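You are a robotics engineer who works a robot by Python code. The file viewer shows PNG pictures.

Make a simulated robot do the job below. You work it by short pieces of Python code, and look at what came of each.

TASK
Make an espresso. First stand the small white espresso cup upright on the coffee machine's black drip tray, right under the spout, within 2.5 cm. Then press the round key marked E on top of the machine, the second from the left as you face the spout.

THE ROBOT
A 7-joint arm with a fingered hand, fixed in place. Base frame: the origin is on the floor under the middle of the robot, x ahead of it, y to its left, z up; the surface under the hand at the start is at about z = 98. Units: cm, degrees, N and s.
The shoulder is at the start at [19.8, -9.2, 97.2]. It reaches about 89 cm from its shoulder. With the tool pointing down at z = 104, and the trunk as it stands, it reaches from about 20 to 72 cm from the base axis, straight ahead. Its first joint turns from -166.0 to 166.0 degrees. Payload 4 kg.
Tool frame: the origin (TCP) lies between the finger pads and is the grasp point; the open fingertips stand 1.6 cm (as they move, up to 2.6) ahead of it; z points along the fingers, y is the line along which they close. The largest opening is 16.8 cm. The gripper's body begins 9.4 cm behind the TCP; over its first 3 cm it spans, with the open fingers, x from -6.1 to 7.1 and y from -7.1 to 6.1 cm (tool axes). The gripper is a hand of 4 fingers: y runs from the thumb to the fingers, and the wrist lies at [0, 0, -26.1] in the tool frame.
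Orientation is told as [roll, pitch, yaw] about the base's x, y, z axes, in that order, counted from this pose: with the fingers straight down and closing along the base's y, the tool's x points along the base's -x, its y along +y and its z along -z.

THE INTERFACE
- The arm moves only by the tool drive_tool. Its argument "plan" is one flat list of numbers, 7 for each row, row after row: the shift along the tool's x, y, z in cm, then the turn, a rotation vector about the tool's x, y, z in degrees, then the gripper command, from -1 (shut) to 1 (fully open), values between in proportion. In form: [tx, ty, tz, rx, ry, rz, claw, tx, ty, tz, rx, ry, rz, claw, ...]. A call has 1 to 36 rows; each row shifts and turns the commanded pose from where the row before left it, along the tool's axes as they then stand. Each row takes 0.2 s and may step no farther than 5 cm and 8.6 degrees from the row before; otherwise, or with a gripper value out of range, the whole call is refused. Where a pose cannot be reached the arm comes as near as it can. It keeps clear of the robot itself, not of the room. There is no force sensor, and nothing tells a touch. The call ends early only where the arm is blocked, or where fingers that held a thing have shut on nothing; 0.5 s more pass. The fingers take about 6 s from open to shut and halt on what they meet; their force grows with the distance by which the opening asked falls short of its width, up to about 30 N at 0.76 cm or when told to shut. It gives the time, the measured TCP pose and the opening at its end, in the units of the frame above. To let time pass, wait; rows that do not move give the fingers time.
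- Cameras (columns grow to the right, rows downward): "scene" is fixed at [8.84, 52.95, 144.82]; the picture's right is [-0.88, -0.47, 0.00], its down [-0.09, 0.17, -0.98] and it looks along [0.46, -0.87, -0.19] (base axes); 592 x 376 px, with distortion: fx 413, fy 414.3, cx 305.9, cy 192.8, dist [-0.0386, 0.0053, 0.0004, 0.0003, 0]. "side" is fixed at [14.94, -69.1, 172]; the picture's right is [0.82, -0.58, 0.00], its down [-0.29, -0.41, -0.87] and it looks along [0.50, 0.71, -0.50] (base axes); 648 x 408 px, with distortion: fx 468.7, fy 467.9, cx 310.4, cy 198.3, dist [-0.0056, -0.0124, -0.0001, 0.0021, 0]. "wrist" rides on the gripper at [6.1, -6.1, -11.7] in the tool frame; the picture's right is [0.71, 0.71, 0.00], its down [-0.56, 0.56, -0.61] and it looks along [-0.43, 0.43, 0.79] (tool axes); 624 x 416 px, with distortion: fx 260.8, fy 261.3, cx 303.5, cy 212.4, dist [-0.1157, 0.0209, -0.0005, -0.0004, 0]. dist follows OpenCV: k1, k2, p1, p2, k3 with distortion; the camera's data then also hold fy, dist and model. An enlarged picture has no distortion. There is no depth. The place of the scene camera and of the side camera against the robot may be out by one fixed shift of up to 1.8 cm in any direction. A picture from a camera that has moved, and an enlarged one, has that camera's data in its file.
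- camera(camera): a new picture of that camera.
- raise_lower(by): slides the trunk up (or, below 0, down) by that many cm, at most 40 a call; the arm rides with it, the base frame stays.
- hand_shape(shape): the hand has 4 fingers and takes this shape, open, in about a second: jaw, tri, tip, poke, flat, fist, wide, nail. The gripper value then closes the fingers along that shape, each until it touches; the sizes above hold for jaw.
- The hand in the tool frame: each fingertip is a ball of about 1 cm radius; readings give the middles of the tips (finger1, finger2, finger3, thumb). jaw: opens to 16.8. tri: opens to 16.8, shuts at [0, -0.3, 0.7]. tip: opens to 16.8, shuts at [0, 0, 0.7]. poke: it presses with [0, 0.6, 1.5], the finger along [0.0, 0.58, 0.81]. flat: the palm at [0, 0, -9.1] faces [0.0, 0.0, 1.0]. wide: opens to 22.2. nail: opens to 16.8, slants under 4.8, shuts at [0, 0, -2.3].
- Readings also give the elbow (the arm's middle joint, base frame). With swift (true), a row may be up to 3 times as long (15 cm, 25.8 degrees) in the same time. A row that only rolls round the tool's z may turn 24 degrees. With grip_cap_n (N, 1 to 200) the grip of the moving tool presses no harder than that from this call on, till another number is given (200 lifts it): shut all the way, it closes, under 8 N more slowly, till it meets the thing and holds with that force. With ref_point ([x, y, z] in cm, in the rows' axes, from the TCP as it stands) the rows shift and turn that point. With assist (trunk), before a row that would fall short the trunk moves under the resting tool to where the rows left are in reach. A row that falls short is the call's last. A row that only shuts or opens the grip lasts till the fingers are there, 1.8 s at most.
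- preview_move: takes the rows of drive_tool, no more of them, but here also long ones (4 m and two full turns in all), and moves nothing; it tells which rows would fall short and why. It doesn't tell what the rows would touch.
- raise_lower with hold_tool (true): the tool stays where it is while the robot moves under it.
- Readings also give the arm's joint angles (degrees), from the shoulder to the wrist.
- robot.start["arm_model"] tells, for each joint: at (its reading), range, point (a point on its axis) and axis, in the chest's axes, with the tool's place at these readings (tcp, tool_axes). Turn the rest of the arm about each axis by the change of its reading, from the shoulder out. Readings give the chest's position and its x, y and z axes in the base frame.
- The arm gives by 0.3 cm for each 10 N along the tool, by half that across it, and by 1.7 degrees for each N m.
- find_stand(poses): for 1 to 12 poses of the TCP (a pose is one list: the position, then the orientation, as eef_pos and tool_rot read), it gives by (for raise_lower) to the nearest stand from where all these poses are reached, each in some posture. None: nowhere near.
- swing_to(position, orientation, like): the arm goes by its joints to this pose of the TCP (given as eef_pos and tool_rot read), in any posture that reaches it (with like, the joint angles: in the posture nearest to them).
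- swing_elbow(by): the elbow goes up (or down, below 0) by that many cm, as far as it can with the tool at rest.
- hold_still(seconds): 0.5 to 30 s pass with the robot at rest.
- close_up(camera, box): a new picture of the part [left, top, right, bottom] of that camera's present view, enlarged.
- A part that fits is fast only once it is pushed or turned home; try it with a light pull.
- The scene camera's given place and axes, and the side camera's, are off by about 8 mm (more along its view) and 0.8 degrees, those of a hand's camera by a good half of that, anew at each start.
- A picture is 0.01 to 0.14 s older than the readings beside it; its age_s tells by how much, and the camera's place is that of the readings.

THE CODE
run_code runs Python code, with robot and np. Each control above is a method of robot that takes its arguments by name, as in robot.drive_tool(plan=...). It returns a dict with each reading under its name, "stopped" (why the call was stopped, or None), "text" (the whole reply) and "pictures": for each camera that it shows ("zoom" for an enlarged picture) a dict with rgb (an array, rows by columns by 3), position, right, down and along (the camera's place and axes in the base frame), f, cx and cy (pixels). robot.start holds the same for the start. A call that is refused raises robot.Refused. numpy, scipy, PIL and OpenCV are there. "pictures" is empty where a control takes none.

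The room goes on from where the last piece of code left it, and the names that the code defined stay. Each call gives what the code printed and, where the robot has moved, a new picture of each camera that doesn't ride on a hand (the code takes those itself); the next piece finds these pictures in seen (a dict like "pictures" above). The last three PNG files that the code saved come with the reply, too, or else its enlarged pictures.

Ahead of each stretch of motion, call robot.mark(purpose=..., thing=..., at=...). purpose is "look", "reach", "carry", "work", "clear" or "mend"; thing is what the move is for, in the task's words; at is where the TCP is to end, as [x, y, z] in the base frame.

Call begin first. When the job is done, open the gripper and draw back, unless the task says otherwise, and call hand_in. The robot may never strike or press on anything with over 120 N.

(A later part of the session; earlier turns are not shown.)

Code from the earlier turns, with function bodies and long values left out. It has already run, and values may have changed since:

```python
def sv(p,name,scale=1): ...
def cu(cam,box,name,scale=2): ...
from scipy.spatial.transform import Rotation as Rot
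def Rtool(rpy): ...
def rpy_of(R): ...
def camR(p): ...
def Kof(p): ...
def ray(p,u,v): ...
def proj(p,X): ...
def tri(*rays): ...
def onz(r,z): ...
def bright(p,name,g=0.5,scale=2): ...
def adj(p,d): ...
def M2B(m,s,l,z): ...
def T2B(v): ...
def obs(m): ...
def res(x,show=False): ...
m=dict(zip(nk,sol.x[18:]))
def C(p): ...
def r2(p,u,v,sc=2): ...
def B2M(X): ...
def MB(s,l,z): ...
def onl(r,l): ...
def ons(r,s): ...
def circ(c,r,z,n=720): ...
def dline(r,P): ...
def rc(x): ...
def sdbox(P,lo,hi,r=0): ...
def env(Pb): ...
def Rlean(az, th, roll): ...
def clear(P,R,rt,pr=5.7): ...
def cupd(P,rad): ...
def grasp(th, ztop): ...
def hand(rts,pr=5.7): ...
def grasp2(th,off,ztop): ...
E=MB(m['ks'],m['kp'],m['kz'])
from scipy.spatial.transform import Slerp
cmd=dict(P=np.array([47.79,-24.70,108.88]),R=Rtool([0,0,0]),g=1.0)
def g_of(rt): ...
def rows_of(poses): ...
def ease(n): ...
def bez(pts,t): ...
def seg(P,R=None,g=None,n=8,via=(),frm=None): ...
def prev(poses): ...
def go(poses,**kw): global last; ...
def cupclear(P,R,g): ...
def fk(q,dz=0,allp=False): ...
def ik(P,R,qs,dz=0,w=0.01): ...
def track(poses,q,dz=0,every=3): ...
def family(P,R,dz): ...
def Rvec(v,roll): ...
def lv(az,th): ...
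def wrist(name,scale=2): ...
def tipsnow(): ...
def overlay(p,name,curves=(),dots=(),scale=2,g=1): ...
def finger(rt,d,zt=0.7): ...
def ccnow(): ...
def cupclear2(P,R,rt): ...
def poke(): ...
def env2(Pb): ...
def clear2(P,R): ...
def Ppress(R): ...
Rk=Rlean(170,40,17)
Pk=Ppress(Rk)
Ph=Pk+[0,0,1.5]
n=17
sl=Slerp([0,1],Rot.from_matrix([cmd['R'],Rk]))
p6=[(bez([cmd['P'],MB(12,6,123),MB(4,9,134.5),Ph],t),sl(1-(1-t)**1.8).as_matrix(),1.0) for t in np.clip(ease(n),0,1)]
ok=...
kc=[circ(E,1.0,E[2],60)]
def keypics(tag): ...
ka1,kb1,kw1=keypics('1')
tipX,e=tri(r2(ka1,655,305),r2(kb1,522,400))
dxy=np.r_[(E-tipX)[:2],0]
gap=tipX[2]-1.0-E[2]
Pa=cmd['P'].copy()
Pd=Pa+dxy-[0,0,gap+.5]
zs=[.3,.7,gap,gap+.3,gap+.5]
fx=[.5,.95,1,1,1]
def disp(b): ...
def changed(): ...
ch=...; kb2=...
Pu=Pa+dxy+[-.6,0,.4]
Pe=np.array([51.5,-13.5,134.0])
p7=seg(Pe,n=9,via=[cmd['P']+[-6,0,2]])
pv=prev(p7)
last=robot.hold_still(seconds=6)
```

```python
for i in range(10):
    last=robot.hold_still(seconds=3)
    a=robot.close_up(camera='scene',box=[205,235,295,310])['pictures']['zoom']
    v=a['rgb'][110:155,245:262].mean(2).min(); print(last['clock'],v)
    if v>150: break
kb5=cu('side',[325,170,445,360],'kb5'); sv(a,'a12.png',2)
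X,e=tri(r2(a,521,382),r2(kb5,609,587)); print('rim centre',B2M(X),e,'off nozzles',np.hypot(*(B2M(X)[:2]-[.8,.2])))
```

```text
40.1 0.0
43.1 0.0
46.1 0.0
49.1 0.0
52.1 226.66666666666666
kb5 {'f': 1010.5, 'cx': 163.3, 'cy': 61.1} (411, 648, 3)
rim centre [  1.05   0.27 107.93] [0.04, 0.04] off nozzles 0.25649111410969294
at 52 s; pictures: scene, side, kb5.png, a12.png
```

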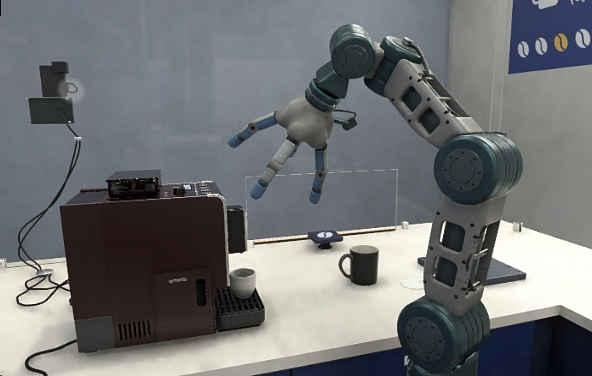

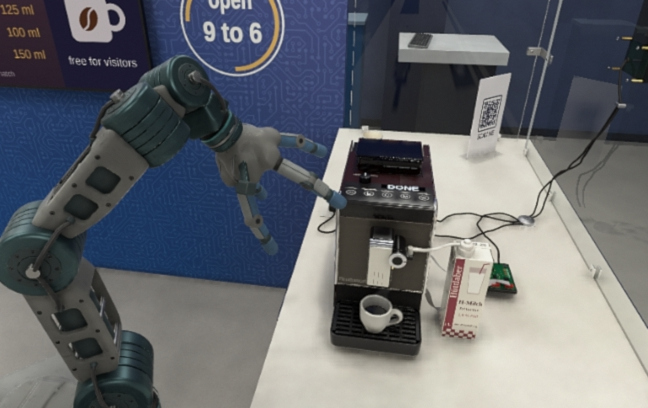

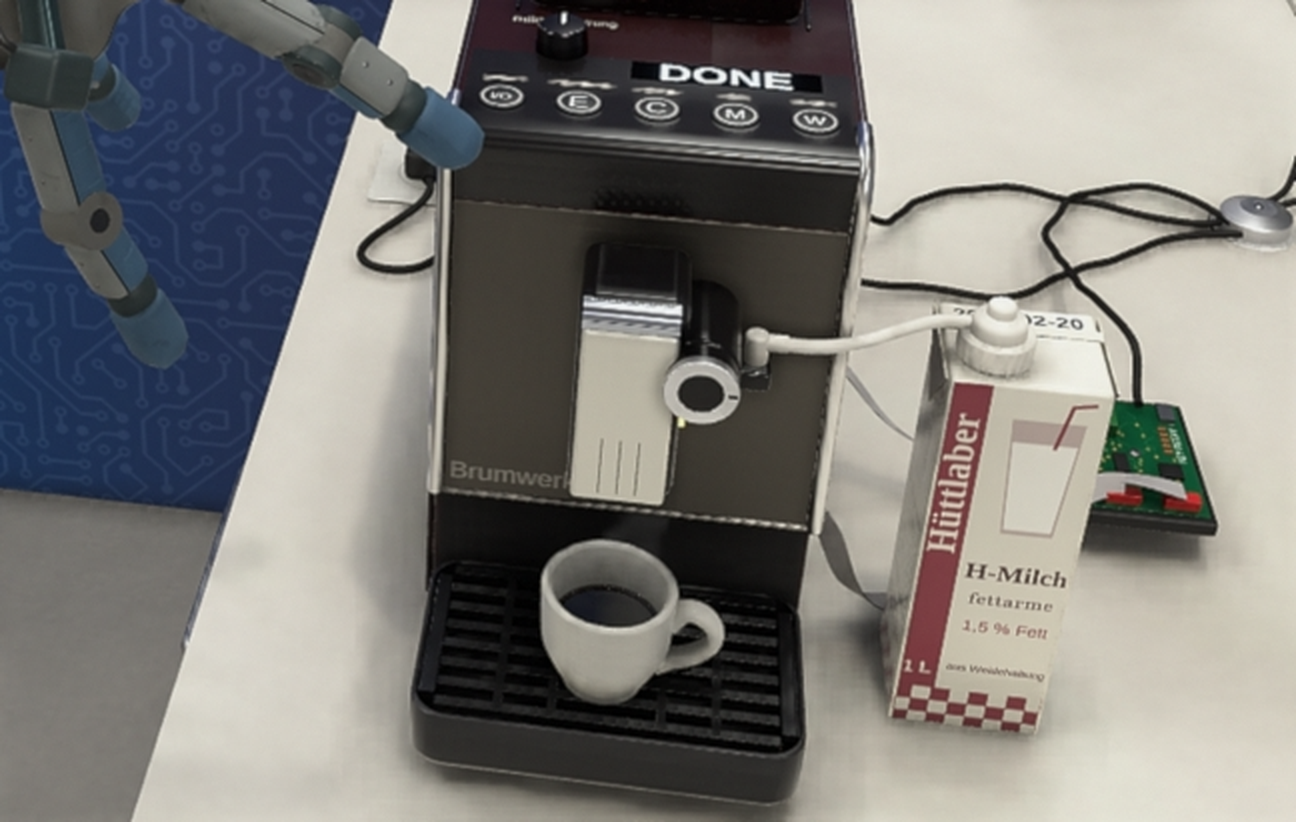

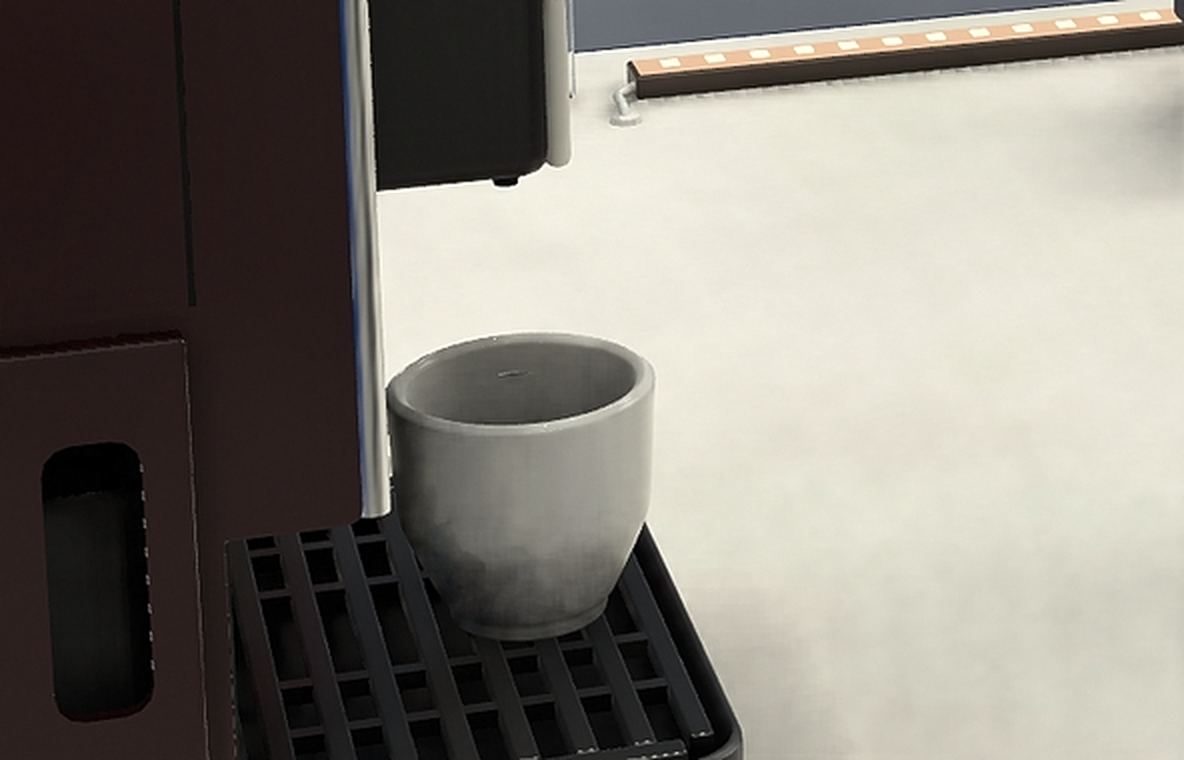

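Request:
hand_in()

```text
Handed in.
```

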